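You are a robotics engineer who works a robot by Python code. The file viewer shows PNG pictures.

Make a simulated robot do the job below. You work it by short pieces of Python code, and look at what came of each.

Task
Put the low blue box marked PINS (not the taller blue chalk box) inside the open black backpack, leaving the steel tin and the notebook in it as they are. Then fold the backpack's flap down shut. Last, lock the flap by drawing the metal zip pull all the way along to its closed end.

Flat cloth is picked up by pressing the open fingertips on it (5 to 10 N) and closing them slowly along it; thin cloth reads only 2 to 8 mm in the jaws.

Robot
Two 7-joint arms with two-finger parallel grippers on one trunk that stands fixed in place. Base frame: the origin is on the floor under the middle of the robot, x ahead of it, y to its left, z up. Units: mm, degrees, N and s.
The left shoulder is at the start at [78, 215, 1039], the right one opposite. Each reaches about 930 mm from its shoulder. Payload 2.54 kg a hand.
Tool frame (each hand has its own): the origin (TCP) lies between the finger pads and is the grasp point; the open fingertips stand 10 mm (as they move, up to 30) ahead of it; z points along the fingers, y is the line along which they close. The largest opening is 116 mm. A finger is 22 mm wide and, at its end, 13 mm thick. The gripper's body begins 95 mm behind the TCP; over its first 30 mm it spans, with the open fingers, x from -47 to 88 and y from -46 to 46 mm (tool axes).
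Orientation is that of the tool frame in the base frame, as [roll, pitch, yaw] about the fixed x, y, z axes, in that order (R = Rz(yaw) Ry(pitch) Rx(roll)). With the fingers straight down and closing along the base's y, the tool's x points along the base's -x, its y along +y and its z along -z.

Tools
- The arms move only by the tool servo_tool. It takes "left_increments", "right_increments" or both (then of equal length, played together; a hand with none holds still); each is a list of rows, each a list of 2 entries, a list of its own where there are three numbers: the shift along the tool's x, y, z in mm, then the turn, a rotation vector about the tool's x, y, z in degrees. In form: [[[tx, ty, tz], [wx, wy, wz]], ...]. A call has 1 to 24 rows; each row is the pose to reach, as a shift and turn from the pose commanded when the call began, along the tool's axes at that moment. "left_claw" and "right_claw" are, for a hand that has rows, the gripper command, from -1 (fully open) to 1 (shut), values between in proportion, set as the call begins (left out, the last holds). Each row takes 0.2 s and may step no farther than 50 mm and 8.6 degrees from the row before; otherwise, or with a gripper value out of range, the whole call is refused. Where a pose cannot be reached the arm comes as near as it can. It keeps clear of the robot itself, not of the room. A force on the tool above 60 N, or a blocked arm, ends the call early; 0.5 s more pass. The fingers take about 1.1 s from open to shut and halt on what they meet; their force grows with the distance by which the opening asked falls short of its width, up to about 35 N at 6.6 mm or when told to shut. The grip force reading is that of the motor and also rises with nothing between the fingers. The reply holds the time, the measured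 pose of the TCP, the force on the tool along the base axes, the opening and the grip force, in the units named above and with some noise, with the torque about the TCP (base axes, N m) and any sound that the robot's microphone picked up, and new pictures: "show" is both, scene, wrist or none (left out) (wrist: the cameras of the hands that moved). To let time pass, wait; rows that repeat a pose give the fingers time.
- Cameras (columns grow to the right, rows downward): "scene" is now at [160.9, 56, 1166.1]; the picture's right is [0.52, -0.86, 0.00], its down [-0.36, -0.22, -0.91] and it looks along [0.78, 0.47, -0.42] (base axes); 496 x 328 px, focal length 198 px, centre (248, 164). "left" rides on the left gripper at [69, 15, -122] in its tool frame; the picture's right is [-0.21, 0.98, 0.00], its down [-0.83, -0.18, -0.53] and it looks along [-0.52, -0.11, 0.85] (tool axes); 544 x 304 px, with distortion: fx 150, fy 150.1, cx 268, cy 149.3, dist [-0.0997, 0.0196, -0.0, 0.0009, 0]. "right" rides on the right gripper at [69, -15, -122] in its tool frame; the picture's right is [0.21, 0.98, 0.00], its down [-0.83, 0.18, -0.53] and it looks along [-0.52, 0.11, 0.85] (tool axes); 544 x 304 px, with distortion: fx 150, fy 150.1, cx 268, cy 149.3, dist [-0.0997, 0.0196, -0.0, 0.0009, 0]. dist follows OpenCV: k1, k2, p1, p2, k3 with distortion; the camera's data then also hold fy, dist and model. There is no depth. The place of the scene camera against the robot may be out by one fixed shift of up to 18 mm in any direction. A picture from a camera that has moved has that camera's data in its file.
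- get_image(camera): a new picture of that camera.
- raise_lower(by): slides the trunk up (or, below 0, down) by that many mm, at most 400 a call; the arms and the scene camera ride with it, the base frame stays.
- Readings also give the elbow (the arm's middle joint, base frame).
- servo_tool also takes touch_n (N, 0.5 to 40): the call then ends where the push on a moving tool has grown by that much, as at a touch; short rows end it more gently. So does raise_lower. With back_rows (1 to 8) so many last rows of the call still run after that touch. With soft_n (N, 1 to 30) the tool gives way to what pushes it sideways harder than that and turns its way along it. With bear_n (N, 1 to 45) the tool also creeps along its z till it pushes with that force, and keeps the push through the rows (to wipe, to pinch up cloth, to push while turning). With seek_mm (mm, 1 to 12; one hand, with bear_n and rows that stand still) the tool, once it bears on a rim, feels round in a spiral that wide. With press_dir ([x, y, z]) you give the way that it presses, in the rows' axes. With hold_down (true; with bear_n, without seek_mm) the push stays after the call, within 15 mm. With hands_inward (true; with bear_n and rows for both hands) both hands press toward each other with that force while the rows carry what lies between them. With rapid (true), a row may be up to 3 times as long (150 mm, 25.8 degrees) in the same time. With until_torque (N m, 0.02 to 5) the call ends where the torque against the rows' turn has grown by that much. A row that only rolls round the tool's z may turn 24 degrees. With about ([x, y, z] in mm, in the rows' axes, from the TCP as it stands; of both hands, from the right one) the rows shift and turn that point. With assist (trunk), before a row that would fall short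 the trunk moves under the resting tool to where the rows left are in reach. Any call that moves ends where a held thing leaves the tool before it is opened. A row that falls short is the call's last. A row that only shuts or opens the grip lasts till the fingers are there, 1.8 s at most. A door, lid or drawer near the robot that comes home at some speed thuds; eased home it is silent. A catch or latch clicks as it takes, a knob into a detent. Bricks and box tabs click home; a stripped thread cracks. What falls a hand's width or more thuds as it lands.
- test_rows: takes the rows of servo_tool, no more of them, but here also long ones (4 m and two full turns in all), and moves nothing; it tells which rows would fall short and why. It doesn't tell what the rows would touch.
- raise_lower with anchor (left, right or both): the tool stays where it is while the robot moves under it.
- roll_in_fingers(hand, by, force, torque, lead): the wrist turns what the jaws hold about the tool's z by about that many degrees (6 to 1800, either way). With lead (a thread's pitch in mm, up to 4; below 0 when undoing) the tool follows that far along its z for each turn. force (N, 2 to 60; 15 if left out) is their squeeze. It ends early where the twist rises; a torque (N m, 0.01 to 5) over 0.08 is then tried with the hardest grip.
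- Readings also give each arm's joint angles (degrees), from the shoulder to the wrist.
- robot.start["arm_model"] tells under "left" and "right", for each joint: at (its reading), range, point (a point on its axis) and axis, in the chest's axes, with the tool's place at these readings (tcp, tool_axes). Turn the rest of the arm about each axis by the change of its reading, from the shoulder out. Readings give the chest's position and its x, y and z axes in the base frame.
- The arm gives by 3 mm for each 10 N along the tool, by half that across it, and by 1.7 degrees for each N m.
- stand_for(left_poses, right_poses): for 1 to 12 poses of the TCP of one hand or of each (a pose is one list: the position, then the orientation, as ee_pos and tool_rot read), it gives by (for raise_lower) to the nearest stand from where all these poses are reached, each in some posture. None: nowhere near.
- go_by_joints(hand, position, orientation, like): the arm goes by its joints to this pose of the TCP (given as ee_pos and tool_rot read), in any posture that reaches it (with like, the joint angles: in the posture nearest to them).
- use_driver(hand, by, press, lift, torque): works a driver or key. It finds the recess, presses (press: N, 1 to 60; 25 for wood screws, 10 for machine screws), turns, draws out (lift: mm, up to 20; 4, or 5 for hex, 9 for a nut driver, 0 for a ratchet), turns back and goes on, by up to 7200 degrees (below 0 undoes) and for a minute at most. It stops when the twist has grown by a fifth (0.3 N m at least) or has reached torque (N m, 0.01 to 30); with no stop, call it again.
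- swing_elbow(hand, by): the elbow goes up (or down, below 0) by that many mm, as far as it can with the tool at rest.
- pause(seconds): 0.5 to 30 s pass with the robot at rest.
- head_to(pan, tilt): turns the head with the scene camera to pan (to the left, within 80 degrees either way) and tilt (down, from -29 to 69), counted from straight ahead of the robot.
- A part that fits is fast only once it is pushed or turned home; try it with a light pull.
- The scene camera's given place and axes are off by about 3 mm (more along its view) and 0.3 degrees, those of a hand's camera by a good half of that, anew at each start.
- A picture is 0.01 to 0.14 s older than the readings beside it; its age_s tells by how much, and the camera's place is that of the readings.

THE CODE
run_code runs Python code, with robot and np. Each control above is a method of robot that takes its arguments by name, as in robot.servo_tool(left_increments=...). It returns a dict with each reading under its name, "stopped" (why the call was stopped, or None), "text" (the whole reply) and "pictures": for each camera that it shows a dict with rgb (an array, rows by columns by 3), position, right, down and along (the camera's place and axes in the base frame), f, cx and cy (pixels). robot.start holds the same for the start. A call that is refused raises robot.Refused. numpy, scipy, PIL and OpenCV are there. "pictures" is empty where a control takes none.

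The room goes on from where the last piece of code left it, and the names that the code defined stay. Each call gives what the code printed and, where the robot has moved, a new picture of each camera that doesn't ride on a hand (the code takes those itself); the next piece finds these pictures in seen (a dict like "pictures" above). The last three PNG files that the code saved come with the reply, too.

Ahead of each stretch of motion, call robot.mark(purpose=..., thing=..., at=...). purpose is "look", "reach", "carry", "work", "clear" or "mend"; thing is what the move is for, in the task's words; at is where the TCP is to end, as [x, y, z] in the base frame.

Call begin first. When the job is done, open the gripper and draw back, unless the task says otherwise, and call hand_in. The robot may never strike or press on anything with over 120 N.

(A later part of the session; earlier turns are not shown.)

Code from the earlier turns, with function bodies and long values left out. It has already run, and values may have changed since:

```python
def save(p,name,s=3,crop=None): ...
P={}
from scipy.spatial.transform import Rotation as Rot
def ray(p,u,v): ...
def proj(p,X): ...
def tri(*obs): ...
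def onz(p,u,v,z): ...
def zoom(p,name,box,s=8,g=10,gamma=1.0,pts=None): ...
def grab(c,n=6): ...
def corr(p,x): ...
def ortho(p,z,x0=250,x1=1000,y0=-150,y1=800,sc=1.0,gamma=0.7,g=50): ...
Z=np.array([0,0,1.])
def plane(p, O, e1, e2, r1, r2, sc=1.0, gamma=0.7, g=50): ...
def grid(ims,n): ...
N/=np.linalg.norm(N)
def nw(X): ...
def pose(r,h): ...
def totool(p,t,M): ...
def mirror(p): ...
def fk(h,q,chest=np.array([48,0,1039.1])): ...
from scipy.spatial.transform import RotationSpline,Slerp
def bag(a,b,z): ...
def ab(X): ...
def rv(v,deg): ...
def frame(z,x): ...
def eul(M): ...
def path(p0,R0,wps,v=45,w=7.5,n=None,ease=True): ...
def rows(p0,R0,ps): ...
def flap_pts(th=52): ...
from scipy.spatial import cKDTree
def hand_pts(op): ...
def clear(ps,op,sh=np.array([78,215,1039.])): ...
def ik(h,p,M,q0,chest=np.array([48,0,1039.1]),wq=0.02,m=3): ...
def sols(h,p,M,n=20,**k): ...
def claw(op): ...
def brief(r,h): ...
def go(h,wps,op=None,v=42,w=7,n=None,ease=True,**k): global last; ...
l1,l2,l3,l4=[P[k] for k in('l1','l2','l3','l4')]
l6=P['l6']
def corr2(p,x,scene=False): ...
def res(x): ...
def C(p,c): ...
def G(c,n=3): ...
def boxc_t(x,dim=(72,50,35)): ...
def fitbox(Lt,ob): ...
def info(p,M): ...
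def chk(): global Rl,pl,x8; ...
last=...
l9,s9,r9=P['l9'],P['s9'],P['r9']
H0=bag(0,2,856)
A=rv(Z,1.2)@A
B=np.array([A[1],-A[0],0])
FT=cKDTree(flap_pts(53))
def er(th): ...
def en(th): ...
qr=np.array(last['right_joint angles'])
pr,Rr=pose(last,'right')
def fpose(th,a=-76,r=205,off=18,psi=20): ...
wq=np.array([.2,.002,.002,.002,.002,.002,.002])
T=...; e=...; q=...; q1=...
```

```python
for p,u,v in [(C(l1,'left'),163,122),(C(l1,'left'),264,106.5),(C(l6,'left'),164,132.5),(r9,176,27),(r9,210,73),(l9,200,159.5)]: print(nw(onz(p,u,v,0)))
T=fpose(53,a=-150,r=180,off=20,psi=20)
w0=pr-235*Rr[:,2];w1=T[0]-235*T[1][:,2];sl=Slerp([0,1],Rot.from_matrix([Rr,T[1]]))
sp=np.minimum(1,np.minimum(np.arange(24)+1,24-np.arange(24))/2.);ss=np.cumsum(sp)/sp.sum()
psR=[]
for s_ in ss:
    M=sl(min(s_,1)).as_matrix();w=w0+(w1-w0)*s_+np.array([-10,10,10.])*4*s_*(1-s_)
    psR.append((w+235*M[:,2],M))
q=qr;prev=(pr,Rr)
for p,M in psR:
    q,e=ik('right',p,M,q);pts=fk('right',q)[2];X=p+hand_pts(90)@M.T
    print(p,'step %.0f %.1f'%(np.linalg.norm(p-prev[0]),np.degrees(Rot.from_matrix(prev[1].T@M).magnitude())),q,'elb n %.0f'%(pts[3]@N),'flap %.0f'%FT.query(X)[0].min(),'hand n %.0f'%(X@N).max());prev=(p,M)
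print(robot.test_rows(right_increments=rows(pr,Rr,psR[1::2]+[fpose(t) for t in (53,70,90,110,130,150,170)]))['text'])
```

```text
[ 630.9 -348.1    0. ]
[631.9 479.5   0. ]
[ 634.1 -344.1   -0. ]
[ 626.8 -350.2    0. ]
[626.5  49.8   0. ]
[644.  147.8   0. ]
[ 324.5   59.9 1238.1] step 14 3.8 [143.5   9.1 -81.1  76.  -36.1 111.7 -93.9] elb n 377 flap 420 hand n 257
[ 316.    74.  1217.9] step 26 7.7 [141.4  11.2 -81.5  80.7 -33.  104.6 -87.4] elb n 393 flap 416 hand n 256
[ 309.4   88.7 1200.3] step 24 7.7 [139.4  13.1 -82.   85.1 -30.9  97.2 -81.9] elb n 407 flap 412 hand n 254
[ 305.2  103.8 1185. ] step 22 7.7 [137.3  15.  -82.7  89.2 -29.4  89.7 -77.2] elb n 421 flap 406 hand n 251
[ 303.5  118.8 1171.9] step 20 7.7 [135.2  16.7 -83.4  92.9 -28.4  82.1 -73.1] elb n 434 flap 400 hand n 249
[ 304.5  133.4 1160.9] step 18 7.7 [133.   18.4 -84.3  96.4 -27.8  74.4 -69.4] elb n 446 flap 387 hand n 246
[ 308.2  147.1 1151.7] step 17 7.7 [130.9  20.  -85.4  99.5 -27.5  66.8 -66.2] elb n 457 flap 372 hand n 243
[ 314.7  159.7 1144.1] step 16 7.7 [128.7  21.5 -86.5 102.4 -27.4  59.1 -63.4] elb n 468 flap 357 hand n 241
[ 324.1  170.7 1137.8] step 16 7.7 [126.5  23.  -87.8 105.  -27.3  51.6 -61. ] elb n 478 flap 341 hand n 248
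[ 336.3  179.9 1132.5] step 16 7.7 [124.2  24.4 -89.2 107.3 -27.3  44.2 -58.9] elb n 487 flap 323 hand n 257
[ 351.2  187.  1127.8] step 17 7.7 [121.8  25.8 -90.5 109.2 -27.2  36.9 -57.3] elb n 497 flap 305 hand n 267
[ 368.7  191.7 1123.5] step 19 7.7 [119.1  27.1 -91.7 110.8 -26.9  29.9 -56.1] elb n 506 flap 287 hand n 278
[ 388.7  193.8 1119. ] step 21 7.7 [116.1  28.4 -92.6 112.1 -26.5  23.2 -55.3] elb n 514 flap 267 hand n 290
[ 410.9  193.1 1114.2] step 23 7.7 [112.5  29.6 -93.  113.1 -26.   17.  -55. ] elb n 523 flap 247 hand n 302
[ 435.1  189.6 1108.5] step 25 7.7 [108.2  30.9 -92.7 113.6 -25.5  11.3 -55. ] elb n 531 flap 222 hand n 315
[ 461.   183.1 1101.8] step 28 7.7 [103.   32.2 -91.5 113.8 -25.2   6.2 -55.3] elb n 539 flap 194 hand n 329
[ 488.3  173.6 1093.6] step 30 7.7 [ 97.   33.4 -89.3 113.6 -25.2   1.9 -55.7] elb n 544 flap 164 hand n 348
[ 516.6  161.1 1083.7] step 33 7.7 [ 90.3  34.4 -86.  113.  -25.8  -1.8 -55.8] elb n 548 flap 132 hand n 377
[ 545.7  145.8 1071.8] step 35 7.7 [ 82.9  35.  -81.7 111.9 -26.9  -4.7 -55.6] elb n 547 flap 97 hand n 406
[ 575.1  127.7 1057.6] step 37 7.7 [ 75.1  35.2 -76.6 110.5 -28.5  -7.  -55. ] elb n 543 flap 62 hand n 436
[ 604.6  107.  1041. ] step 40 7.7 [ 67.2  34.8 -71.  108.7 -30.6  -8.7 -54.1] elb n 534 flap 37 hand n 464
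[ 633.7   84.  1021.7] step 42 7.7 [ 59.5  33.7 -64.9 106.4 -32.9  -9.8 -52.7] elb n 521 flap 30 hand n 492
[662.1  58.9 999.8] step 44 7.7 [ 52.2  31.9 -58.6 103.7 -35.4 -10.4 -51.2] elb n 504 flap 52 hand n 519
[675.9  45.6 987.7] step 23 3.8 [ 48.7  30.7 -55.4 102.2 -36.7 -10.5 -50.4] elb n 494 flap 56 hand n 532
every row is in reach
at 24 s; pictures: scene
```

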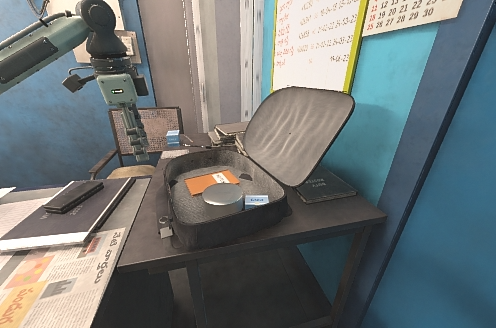

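```python
ps=[(0.4*p+0.6*(pr+(T[0]-pr)*s_),M) for (p,M),s_ in zip(psR,ss)]
print(min(FT.query(p+hand_pts(100)@M.T)[0].min() for p,M in ps))
robot.mark(purpose='reach',thing="backpack's flap",at=fpose(53)[0].tolist())
last=robot.servo_tool(right_increments=rows(pr,Rr,ps),right_claw=claw(85));brief(last,'right');cmdR=ps[-1]
P['r10']=G('right');P['s10']=G('scene')
save(P['r10'],'a.png');save(P['s10'],'b.png')
```

```text
41.3588508669186
t 29.1 stopped None pos [675.1, 44.9, 986.0] ab [-151.  124.  986.] rot [-66.0, -48.5, -63.2] F [-0.2, -0.3, 0.4] T [-0.02, -0.03, 0.0] w 84.8 0.1 q [45.0, 28.6, -50.4, 102.6, -17.2, -8.9, -73.0] elb [312.3, -369.5, 826.2]
at 29 s; pictures: scene, a.png, b.png
```

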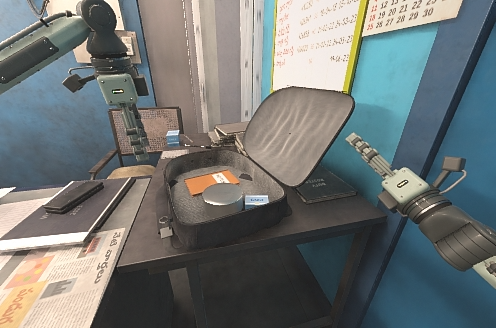

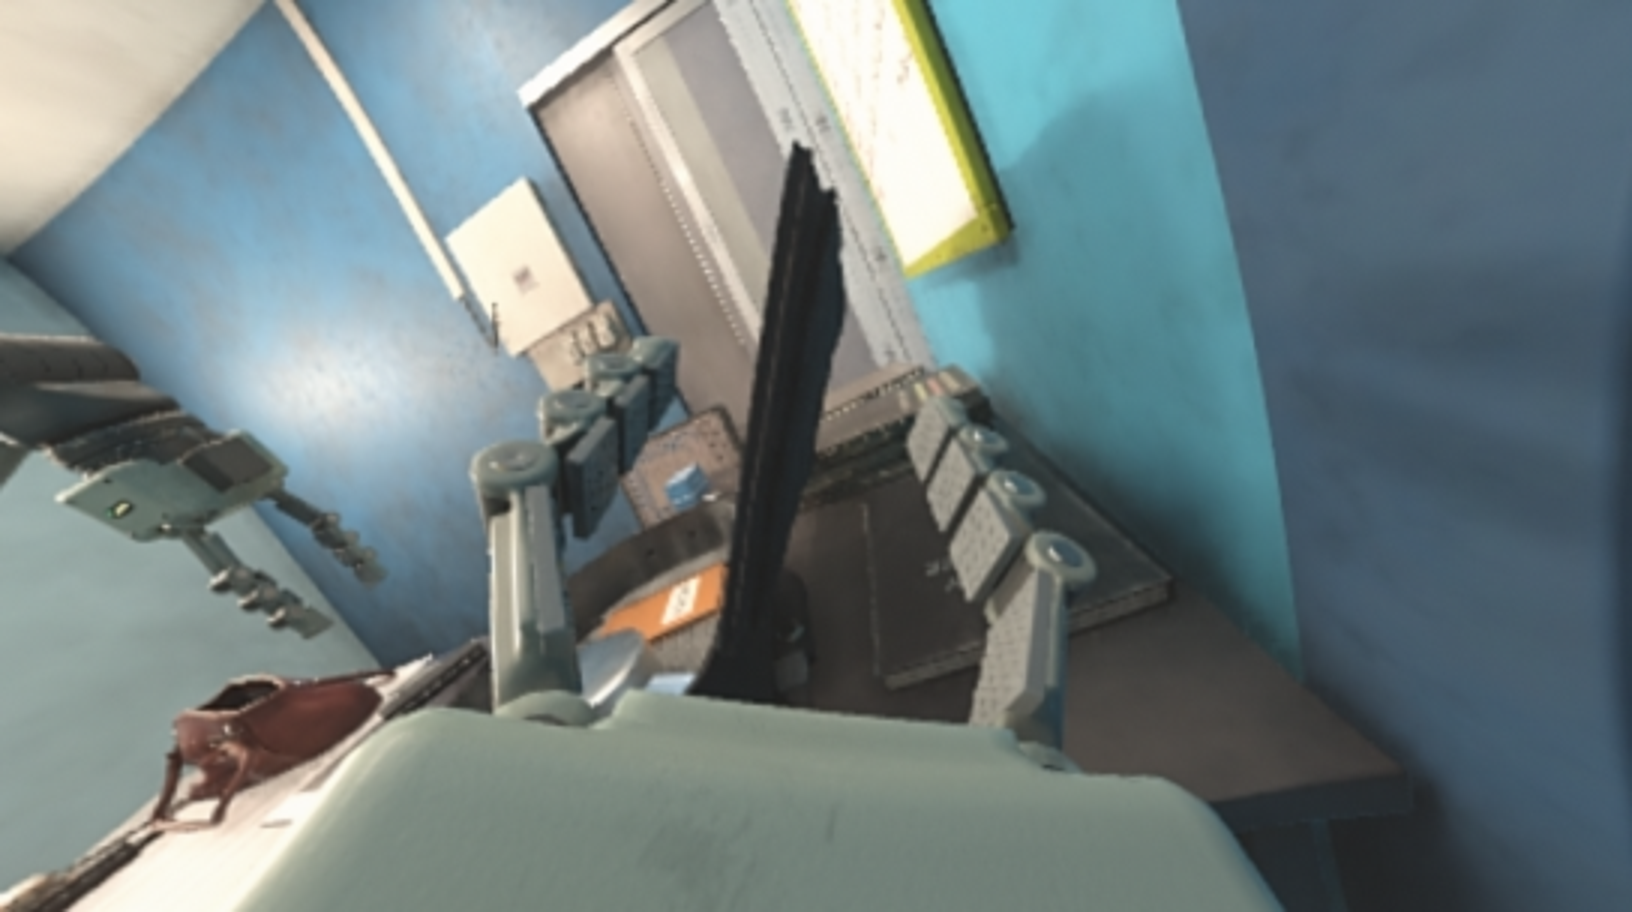

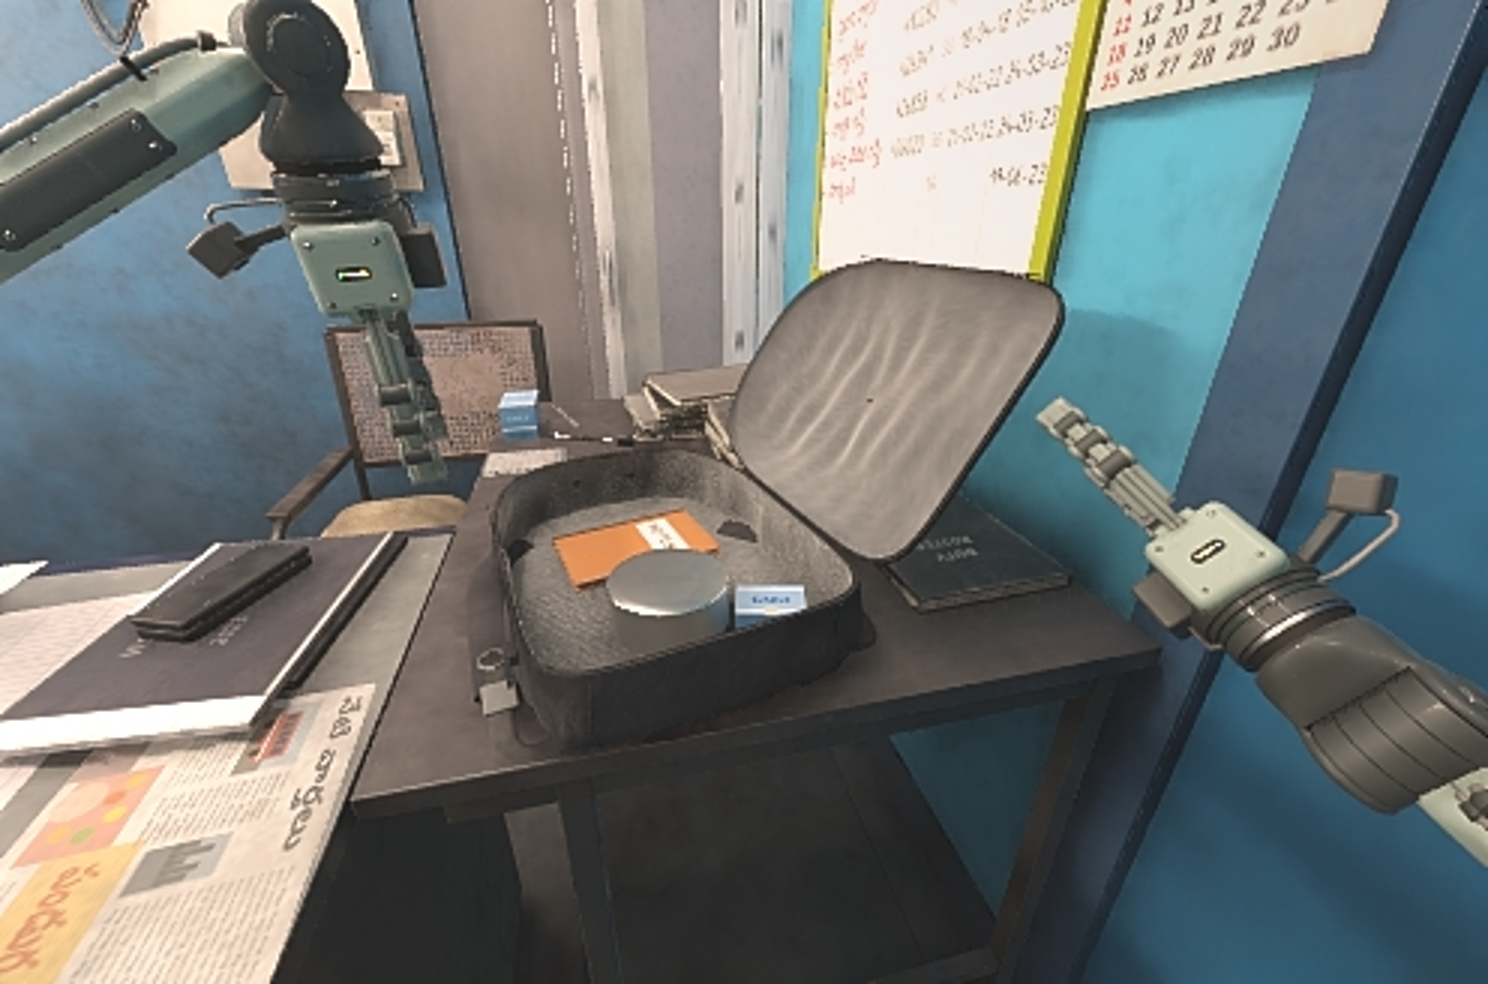

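```python
r10=P['r10']
zoom(r10,'a.png',(200,35,340,240),6,gamma=0.45,pts=[H0-80*A+r_*er(53)+o*en(53) for r_ in (50,100,150,200,250) for o in (0,20)])
grid([plane(r10,H0+a_*A,en(53),er(53),(-60,100),(-20,340),sc=3,g=20,gamma=0.45) for a_ in (-80,-20,140)],3).save('b.png')
c=r10['position']-H0;print(c@A,c@er(53),c@en(53))
```

```text
-290.1440309417643 200.19463750687032 7.429551290409223
at 29 s; pictures: a.png, b.png
```

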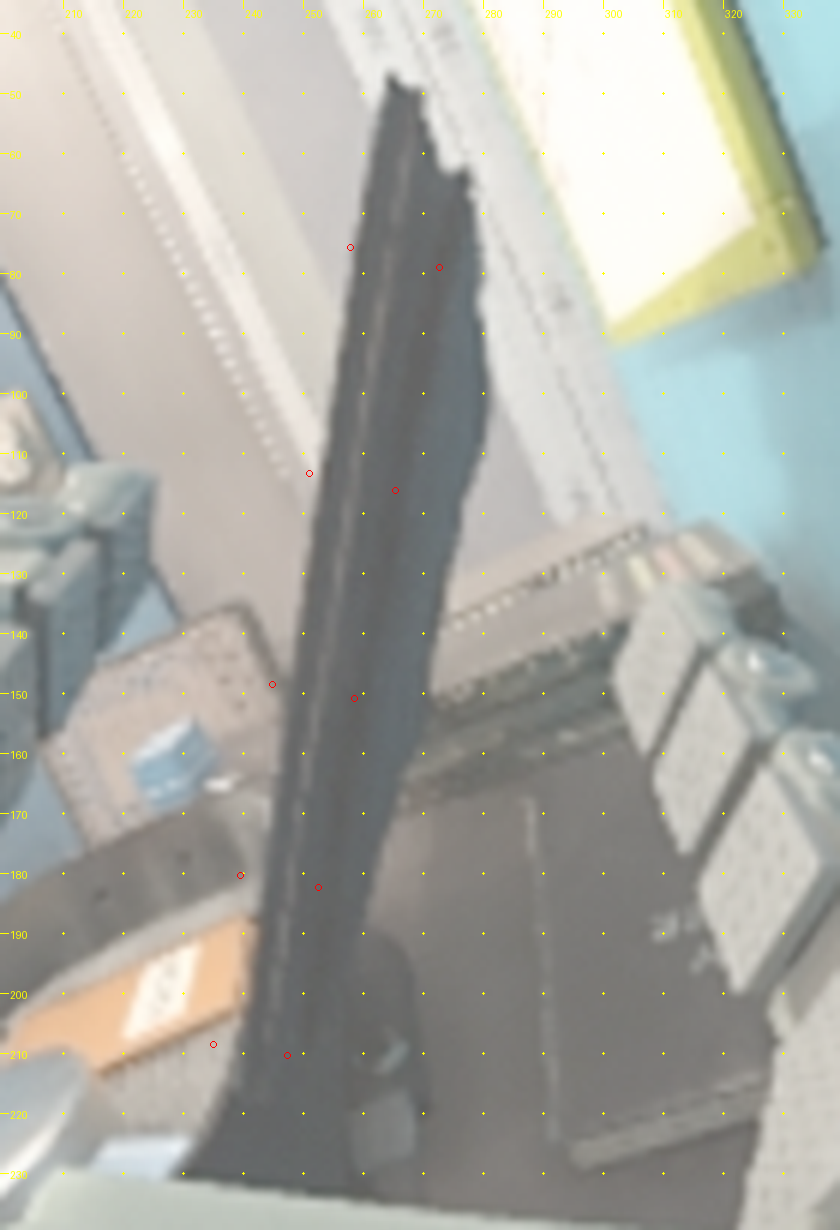

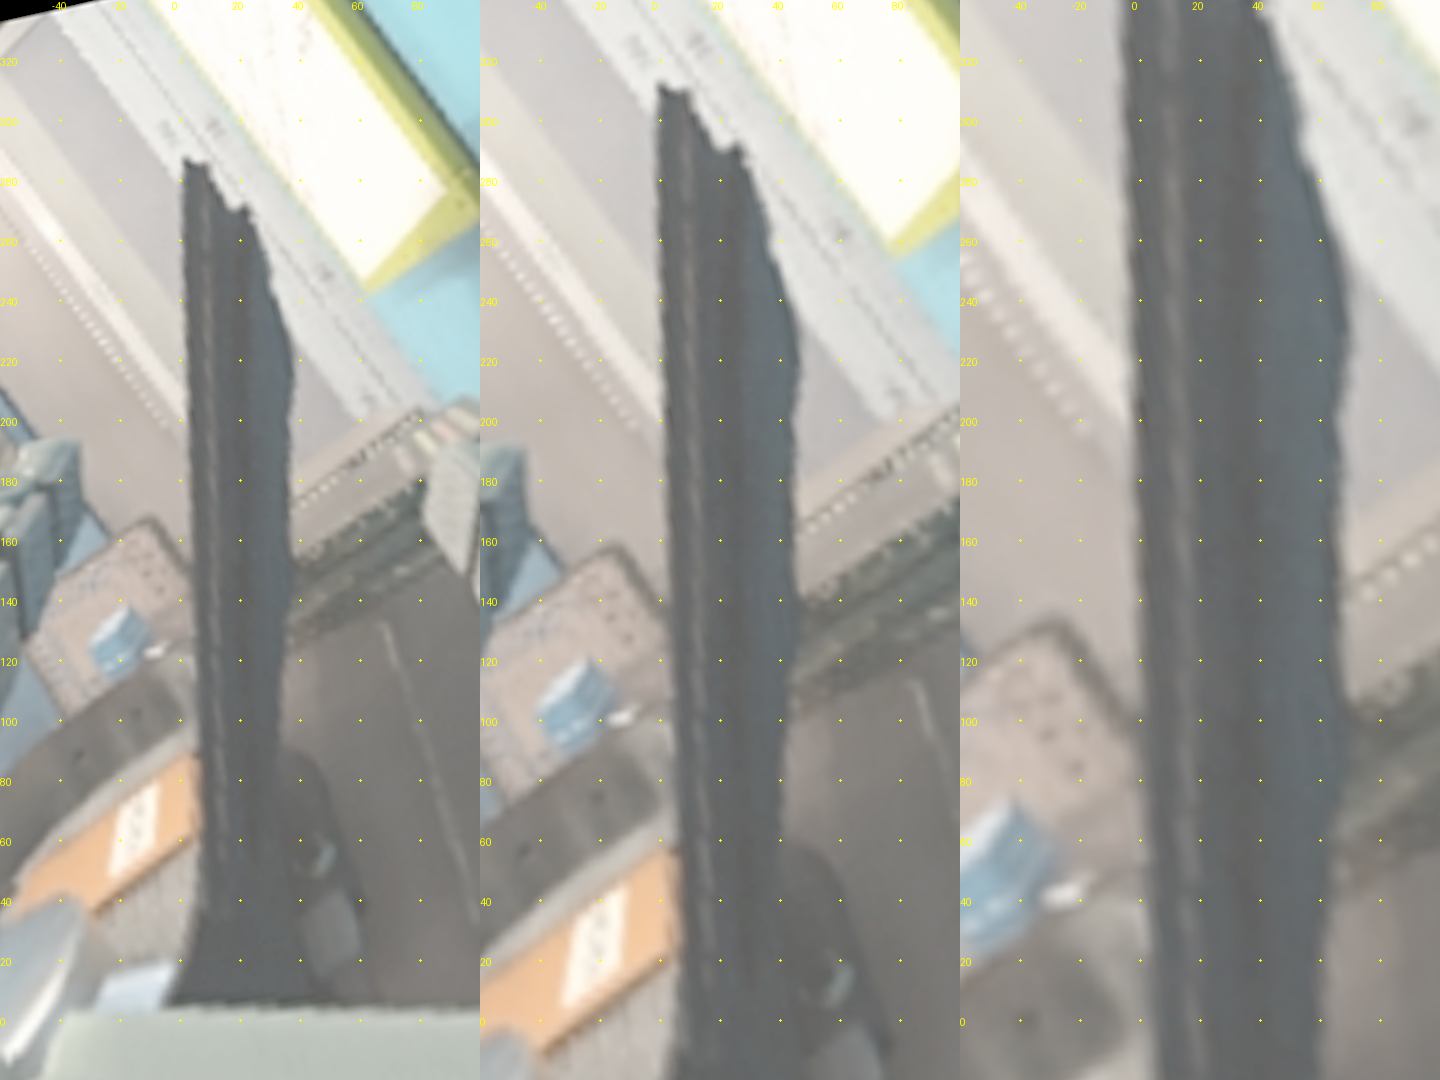

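```python
HG=bag(0,5,853)
def fpose(th,a=-78,r=210,off=17,psi=20):
    z=A*np.cos(np.radians(psi))+er(th)*np.sin(np.radians(psi))
    return HG+a*A+r*er(th)+off*en(th),frame(z,er(th))
ps=path(*cmdR,[fpose(54.7,off=18)],n=5)
print(robot.test_rows(right_increments=rows(*cmdR,ps+[fpose(t) for t in (70,90,110,130,150,170)]))['text'])
last=robot.servo_tool(right_increments=rows(*cmdR,ps),right_claw=claw(52));brief(last,'right');cmdR=ps[-1]
P['r11']=G('right');P['s11']=G('scene')
save(P['r11'],'a.png');zoom(P['s11'],'b.png',(290,80,420,200),7)
```

```text
every row is in reach
t 30.6 stopped None pos [727.7, 96.7, 1014.8] ab [ -79.1  140.5 1014.8] rot [-64.6, -50.1, -64.5] F [-0.2, 0.3, 0.2] T [-0.02, 0.01, 0.01] w 52.1 0.1 q [54.5, 19.2, -53.8, 88.7, -17.5, -7.2, -73.4] elb [358.7, -315.1, 853.6]
at 31 s; pictures: scene, a.png, b.png
```

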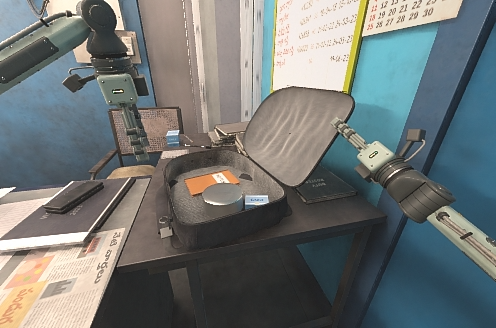

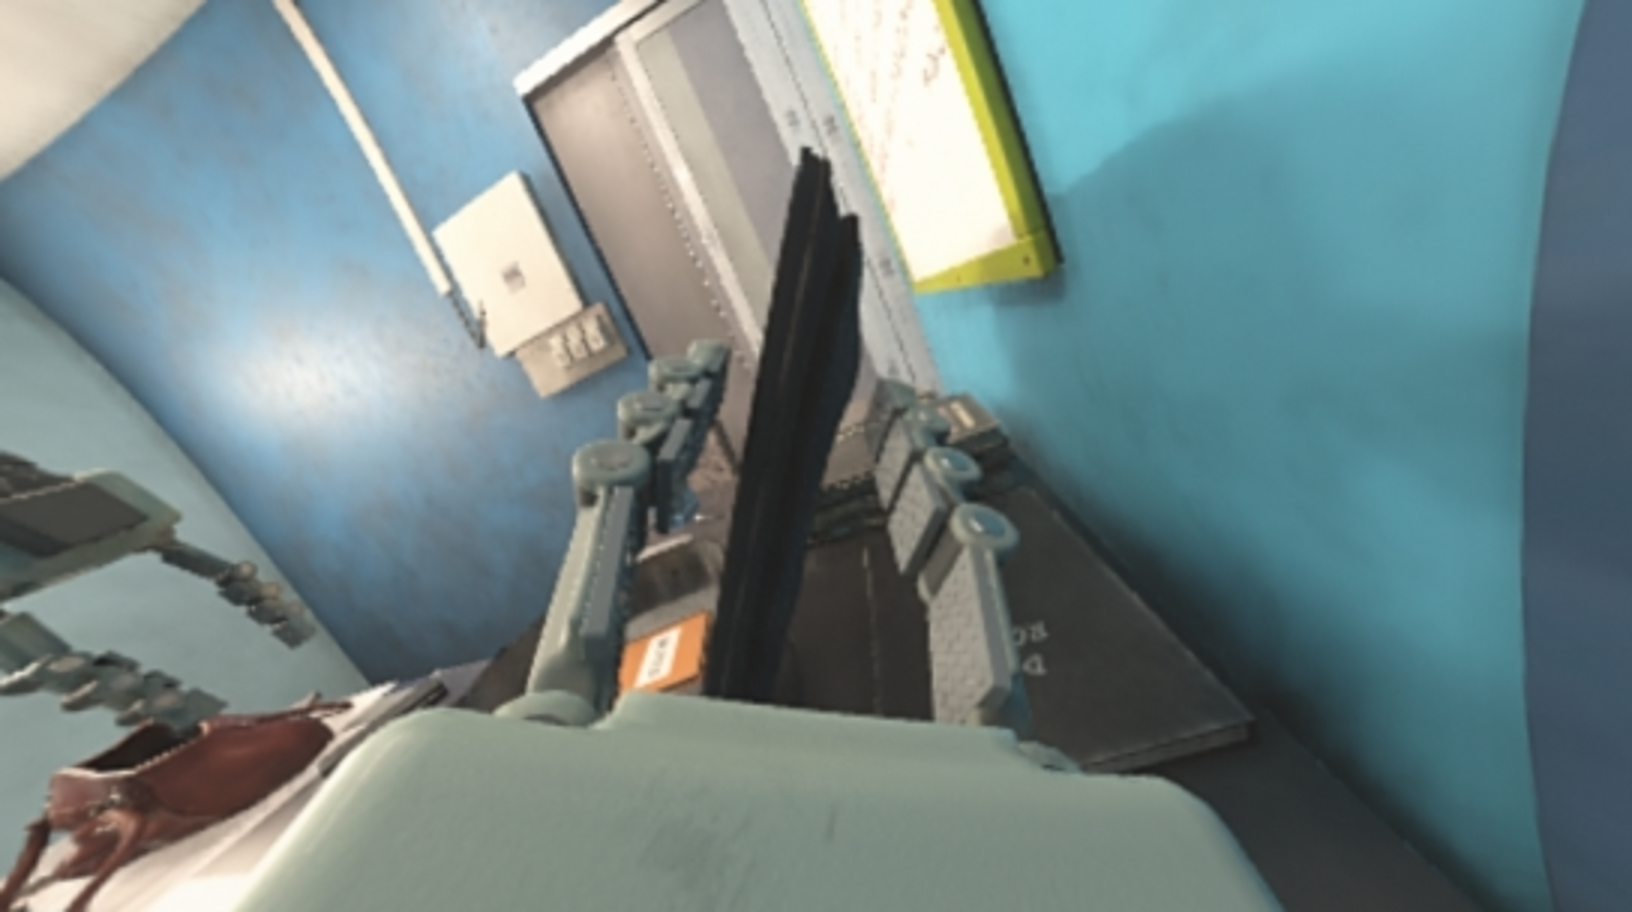

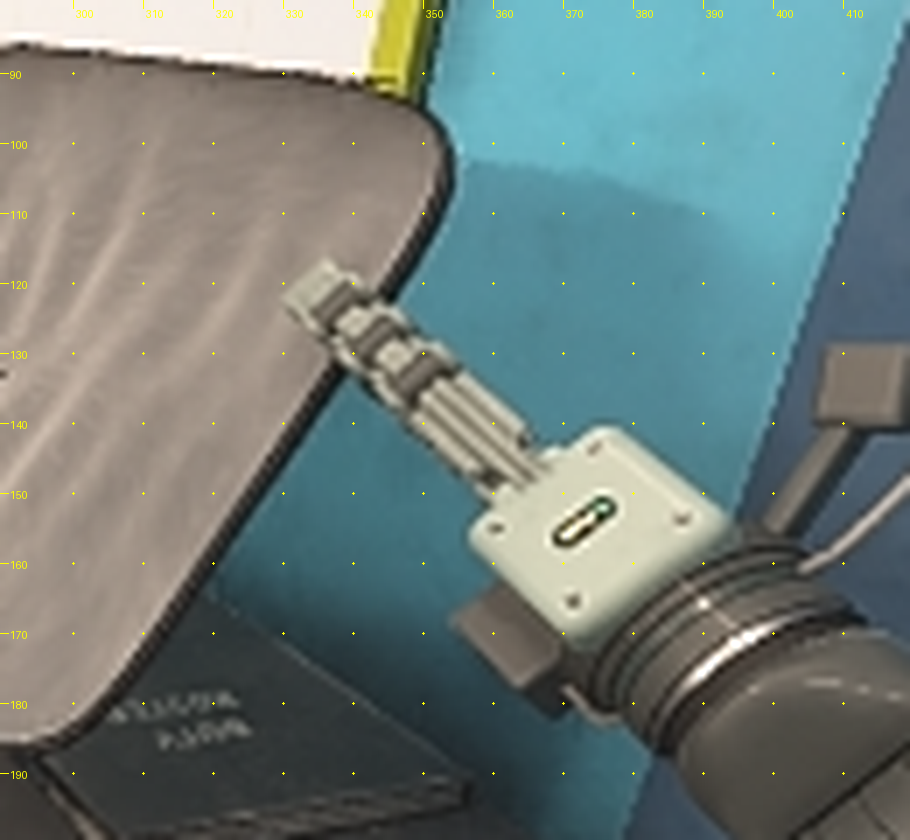

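```python
robot.mark(purpose='work',thing="backpack's flap",at=fpose(170)[0].tolist())
def ease(n,k=3):
    i=np.arange(n);sp=np.minimum(1,np.minimum(i+1,n-i)/k);return np.minimum(1,np.cumsum(sp)/sp.sum())
ps=[fpose(54.7+(140-54.7)*s_,a=-75,off=17) for s_ in ease(16)]
last=robot.servo_tool(right_increments=rows(*cmdR,ps),right_claw=claw(42));brief(last,'right');cmdR=ps[-1]
print([l for l in last['text'].split('\n') if 'sound' in l or 'reach' in l or 'heard' in l])
P['r12']=G('right');P['s12']=G('scene');P['l12']=G('left')
save(P['r12'],'a.png');save(P['s12'],'b.png');save(P['l12'],'c.png')
```

```text
t 34.5 stopped None pos [488.6, 253.3, 1000.4] ab [ -75.5 -145.3 1000.4] rot [74.1, -37.4, 172.8] F [-0.6, -0.1, -0.9] T [0.0, -0.02, -0.05] w 41.9 0.2 q [71.1, 18.2, -85.6, 109.0, -45.7, -18.4, -115.8] elb [398.6, -306.9, 928.2]
[]
at 34 s; pictures: scene, a.png, b.png, c.png
```

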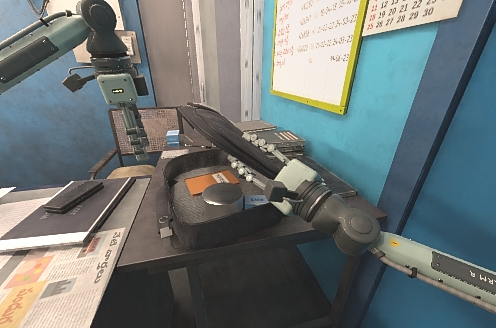

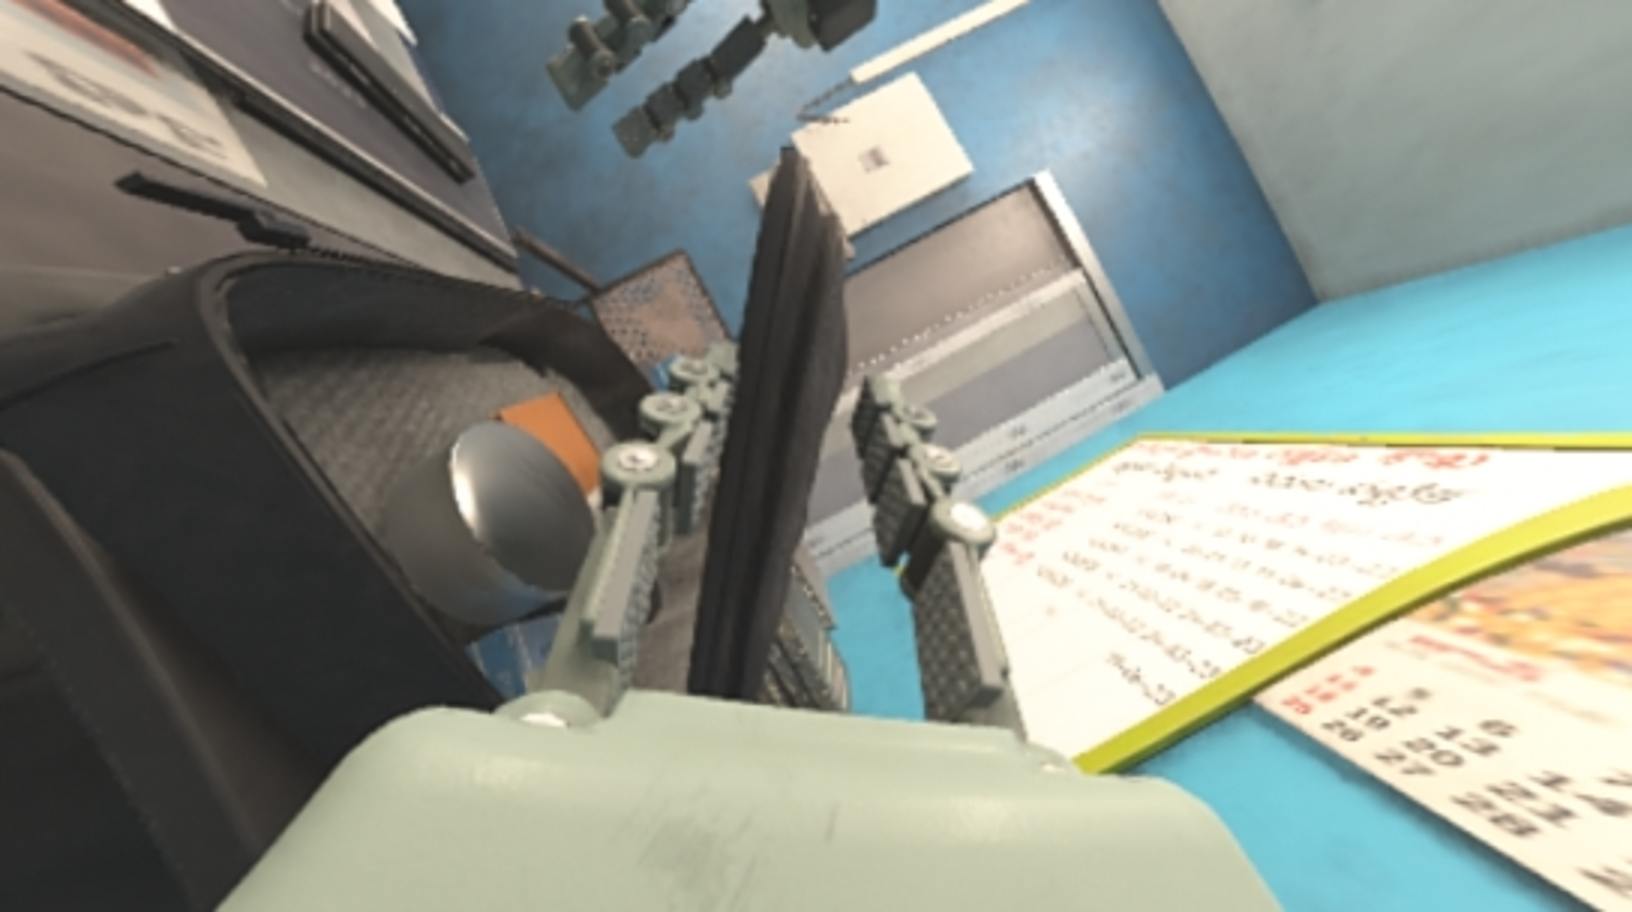

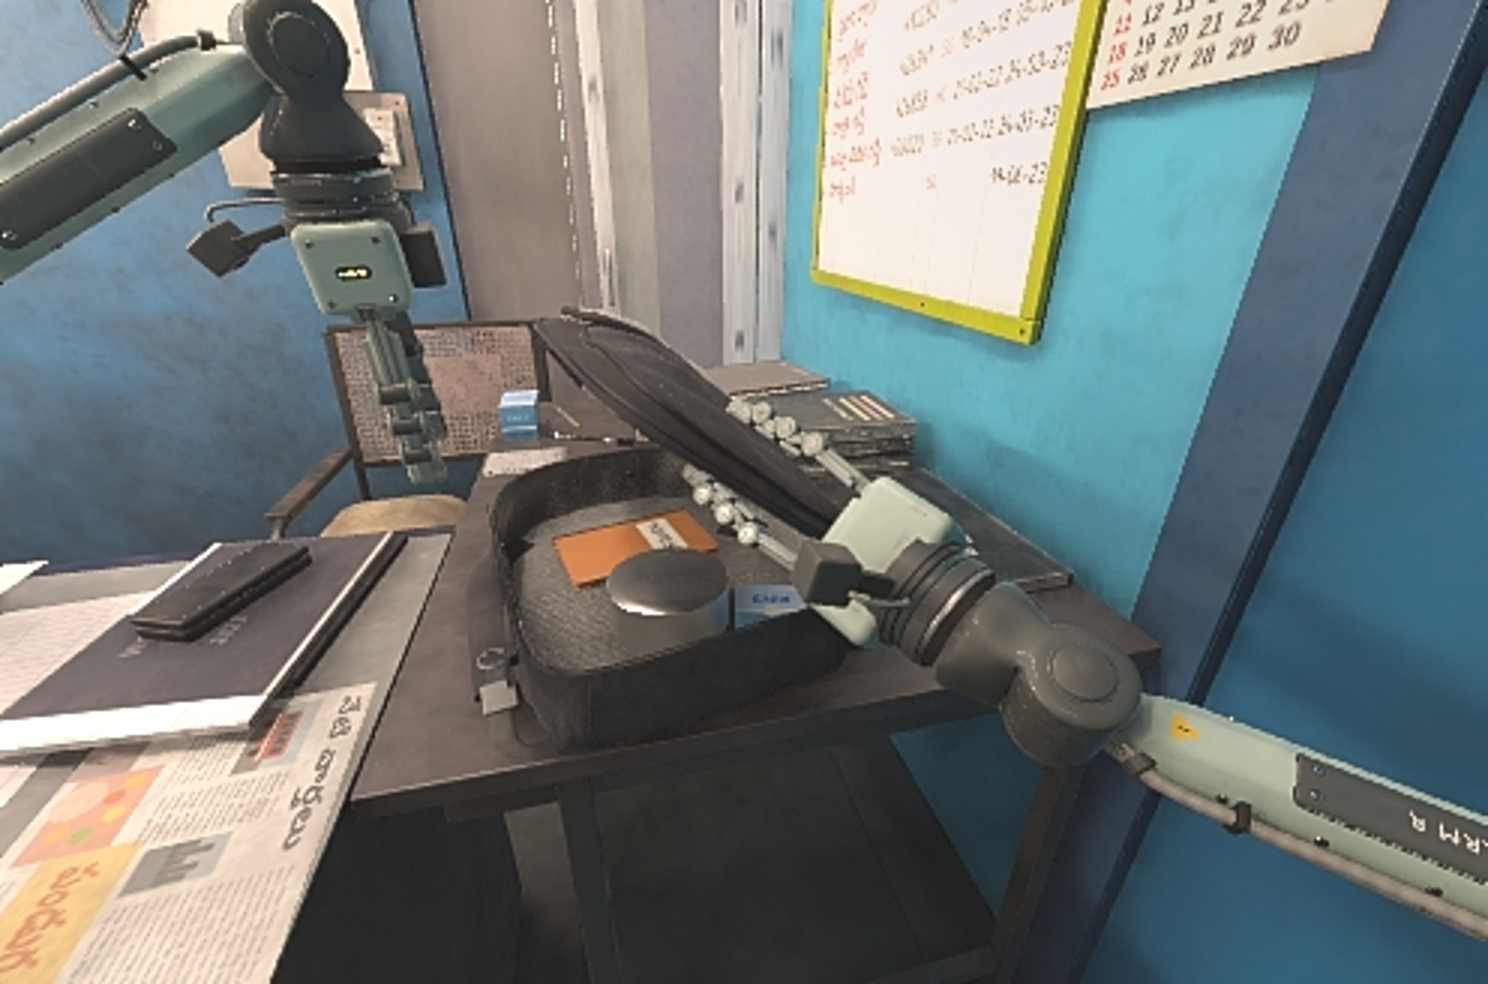

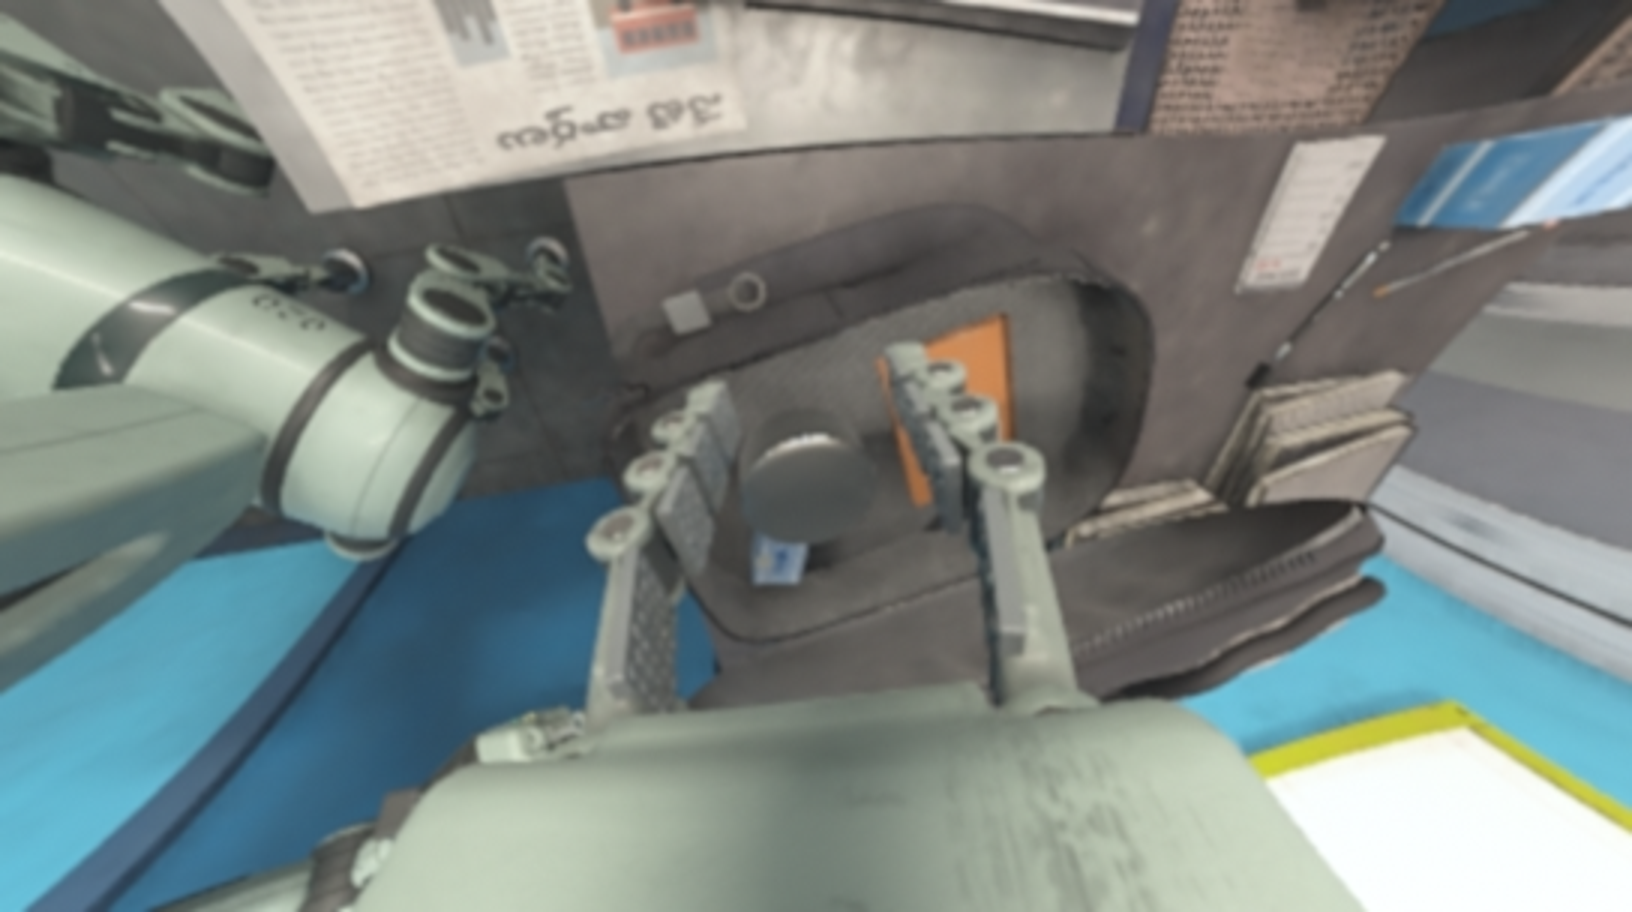

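```python
r12,s12,l12=P['r12'],P['s12'],P['l12']
grid([plane(p,bag(0,0,z),-A,B,(-40,120),(-340,-140),sc=2.5,g=20,gamma=0.5) for z in (846,852,858) for p in (s12,l12,r12)],3).save('a.png')
zoom(r12,'b.png',(25,40,185,125),9,gamma=0.55)
zoom(s12,'c.png',(150,200,190,245),22,g=5,gamma=0.6)
print(ab(r12['position']),ab(l12['position']),ab(s12['position']))
```

```text
[-214.3 -170.2 1001.9] [  82.9 -417.1 1123.9] [-422.1 -311.6 1154.4]
at 34 s; pictures: a.png, b.png, c.png
```

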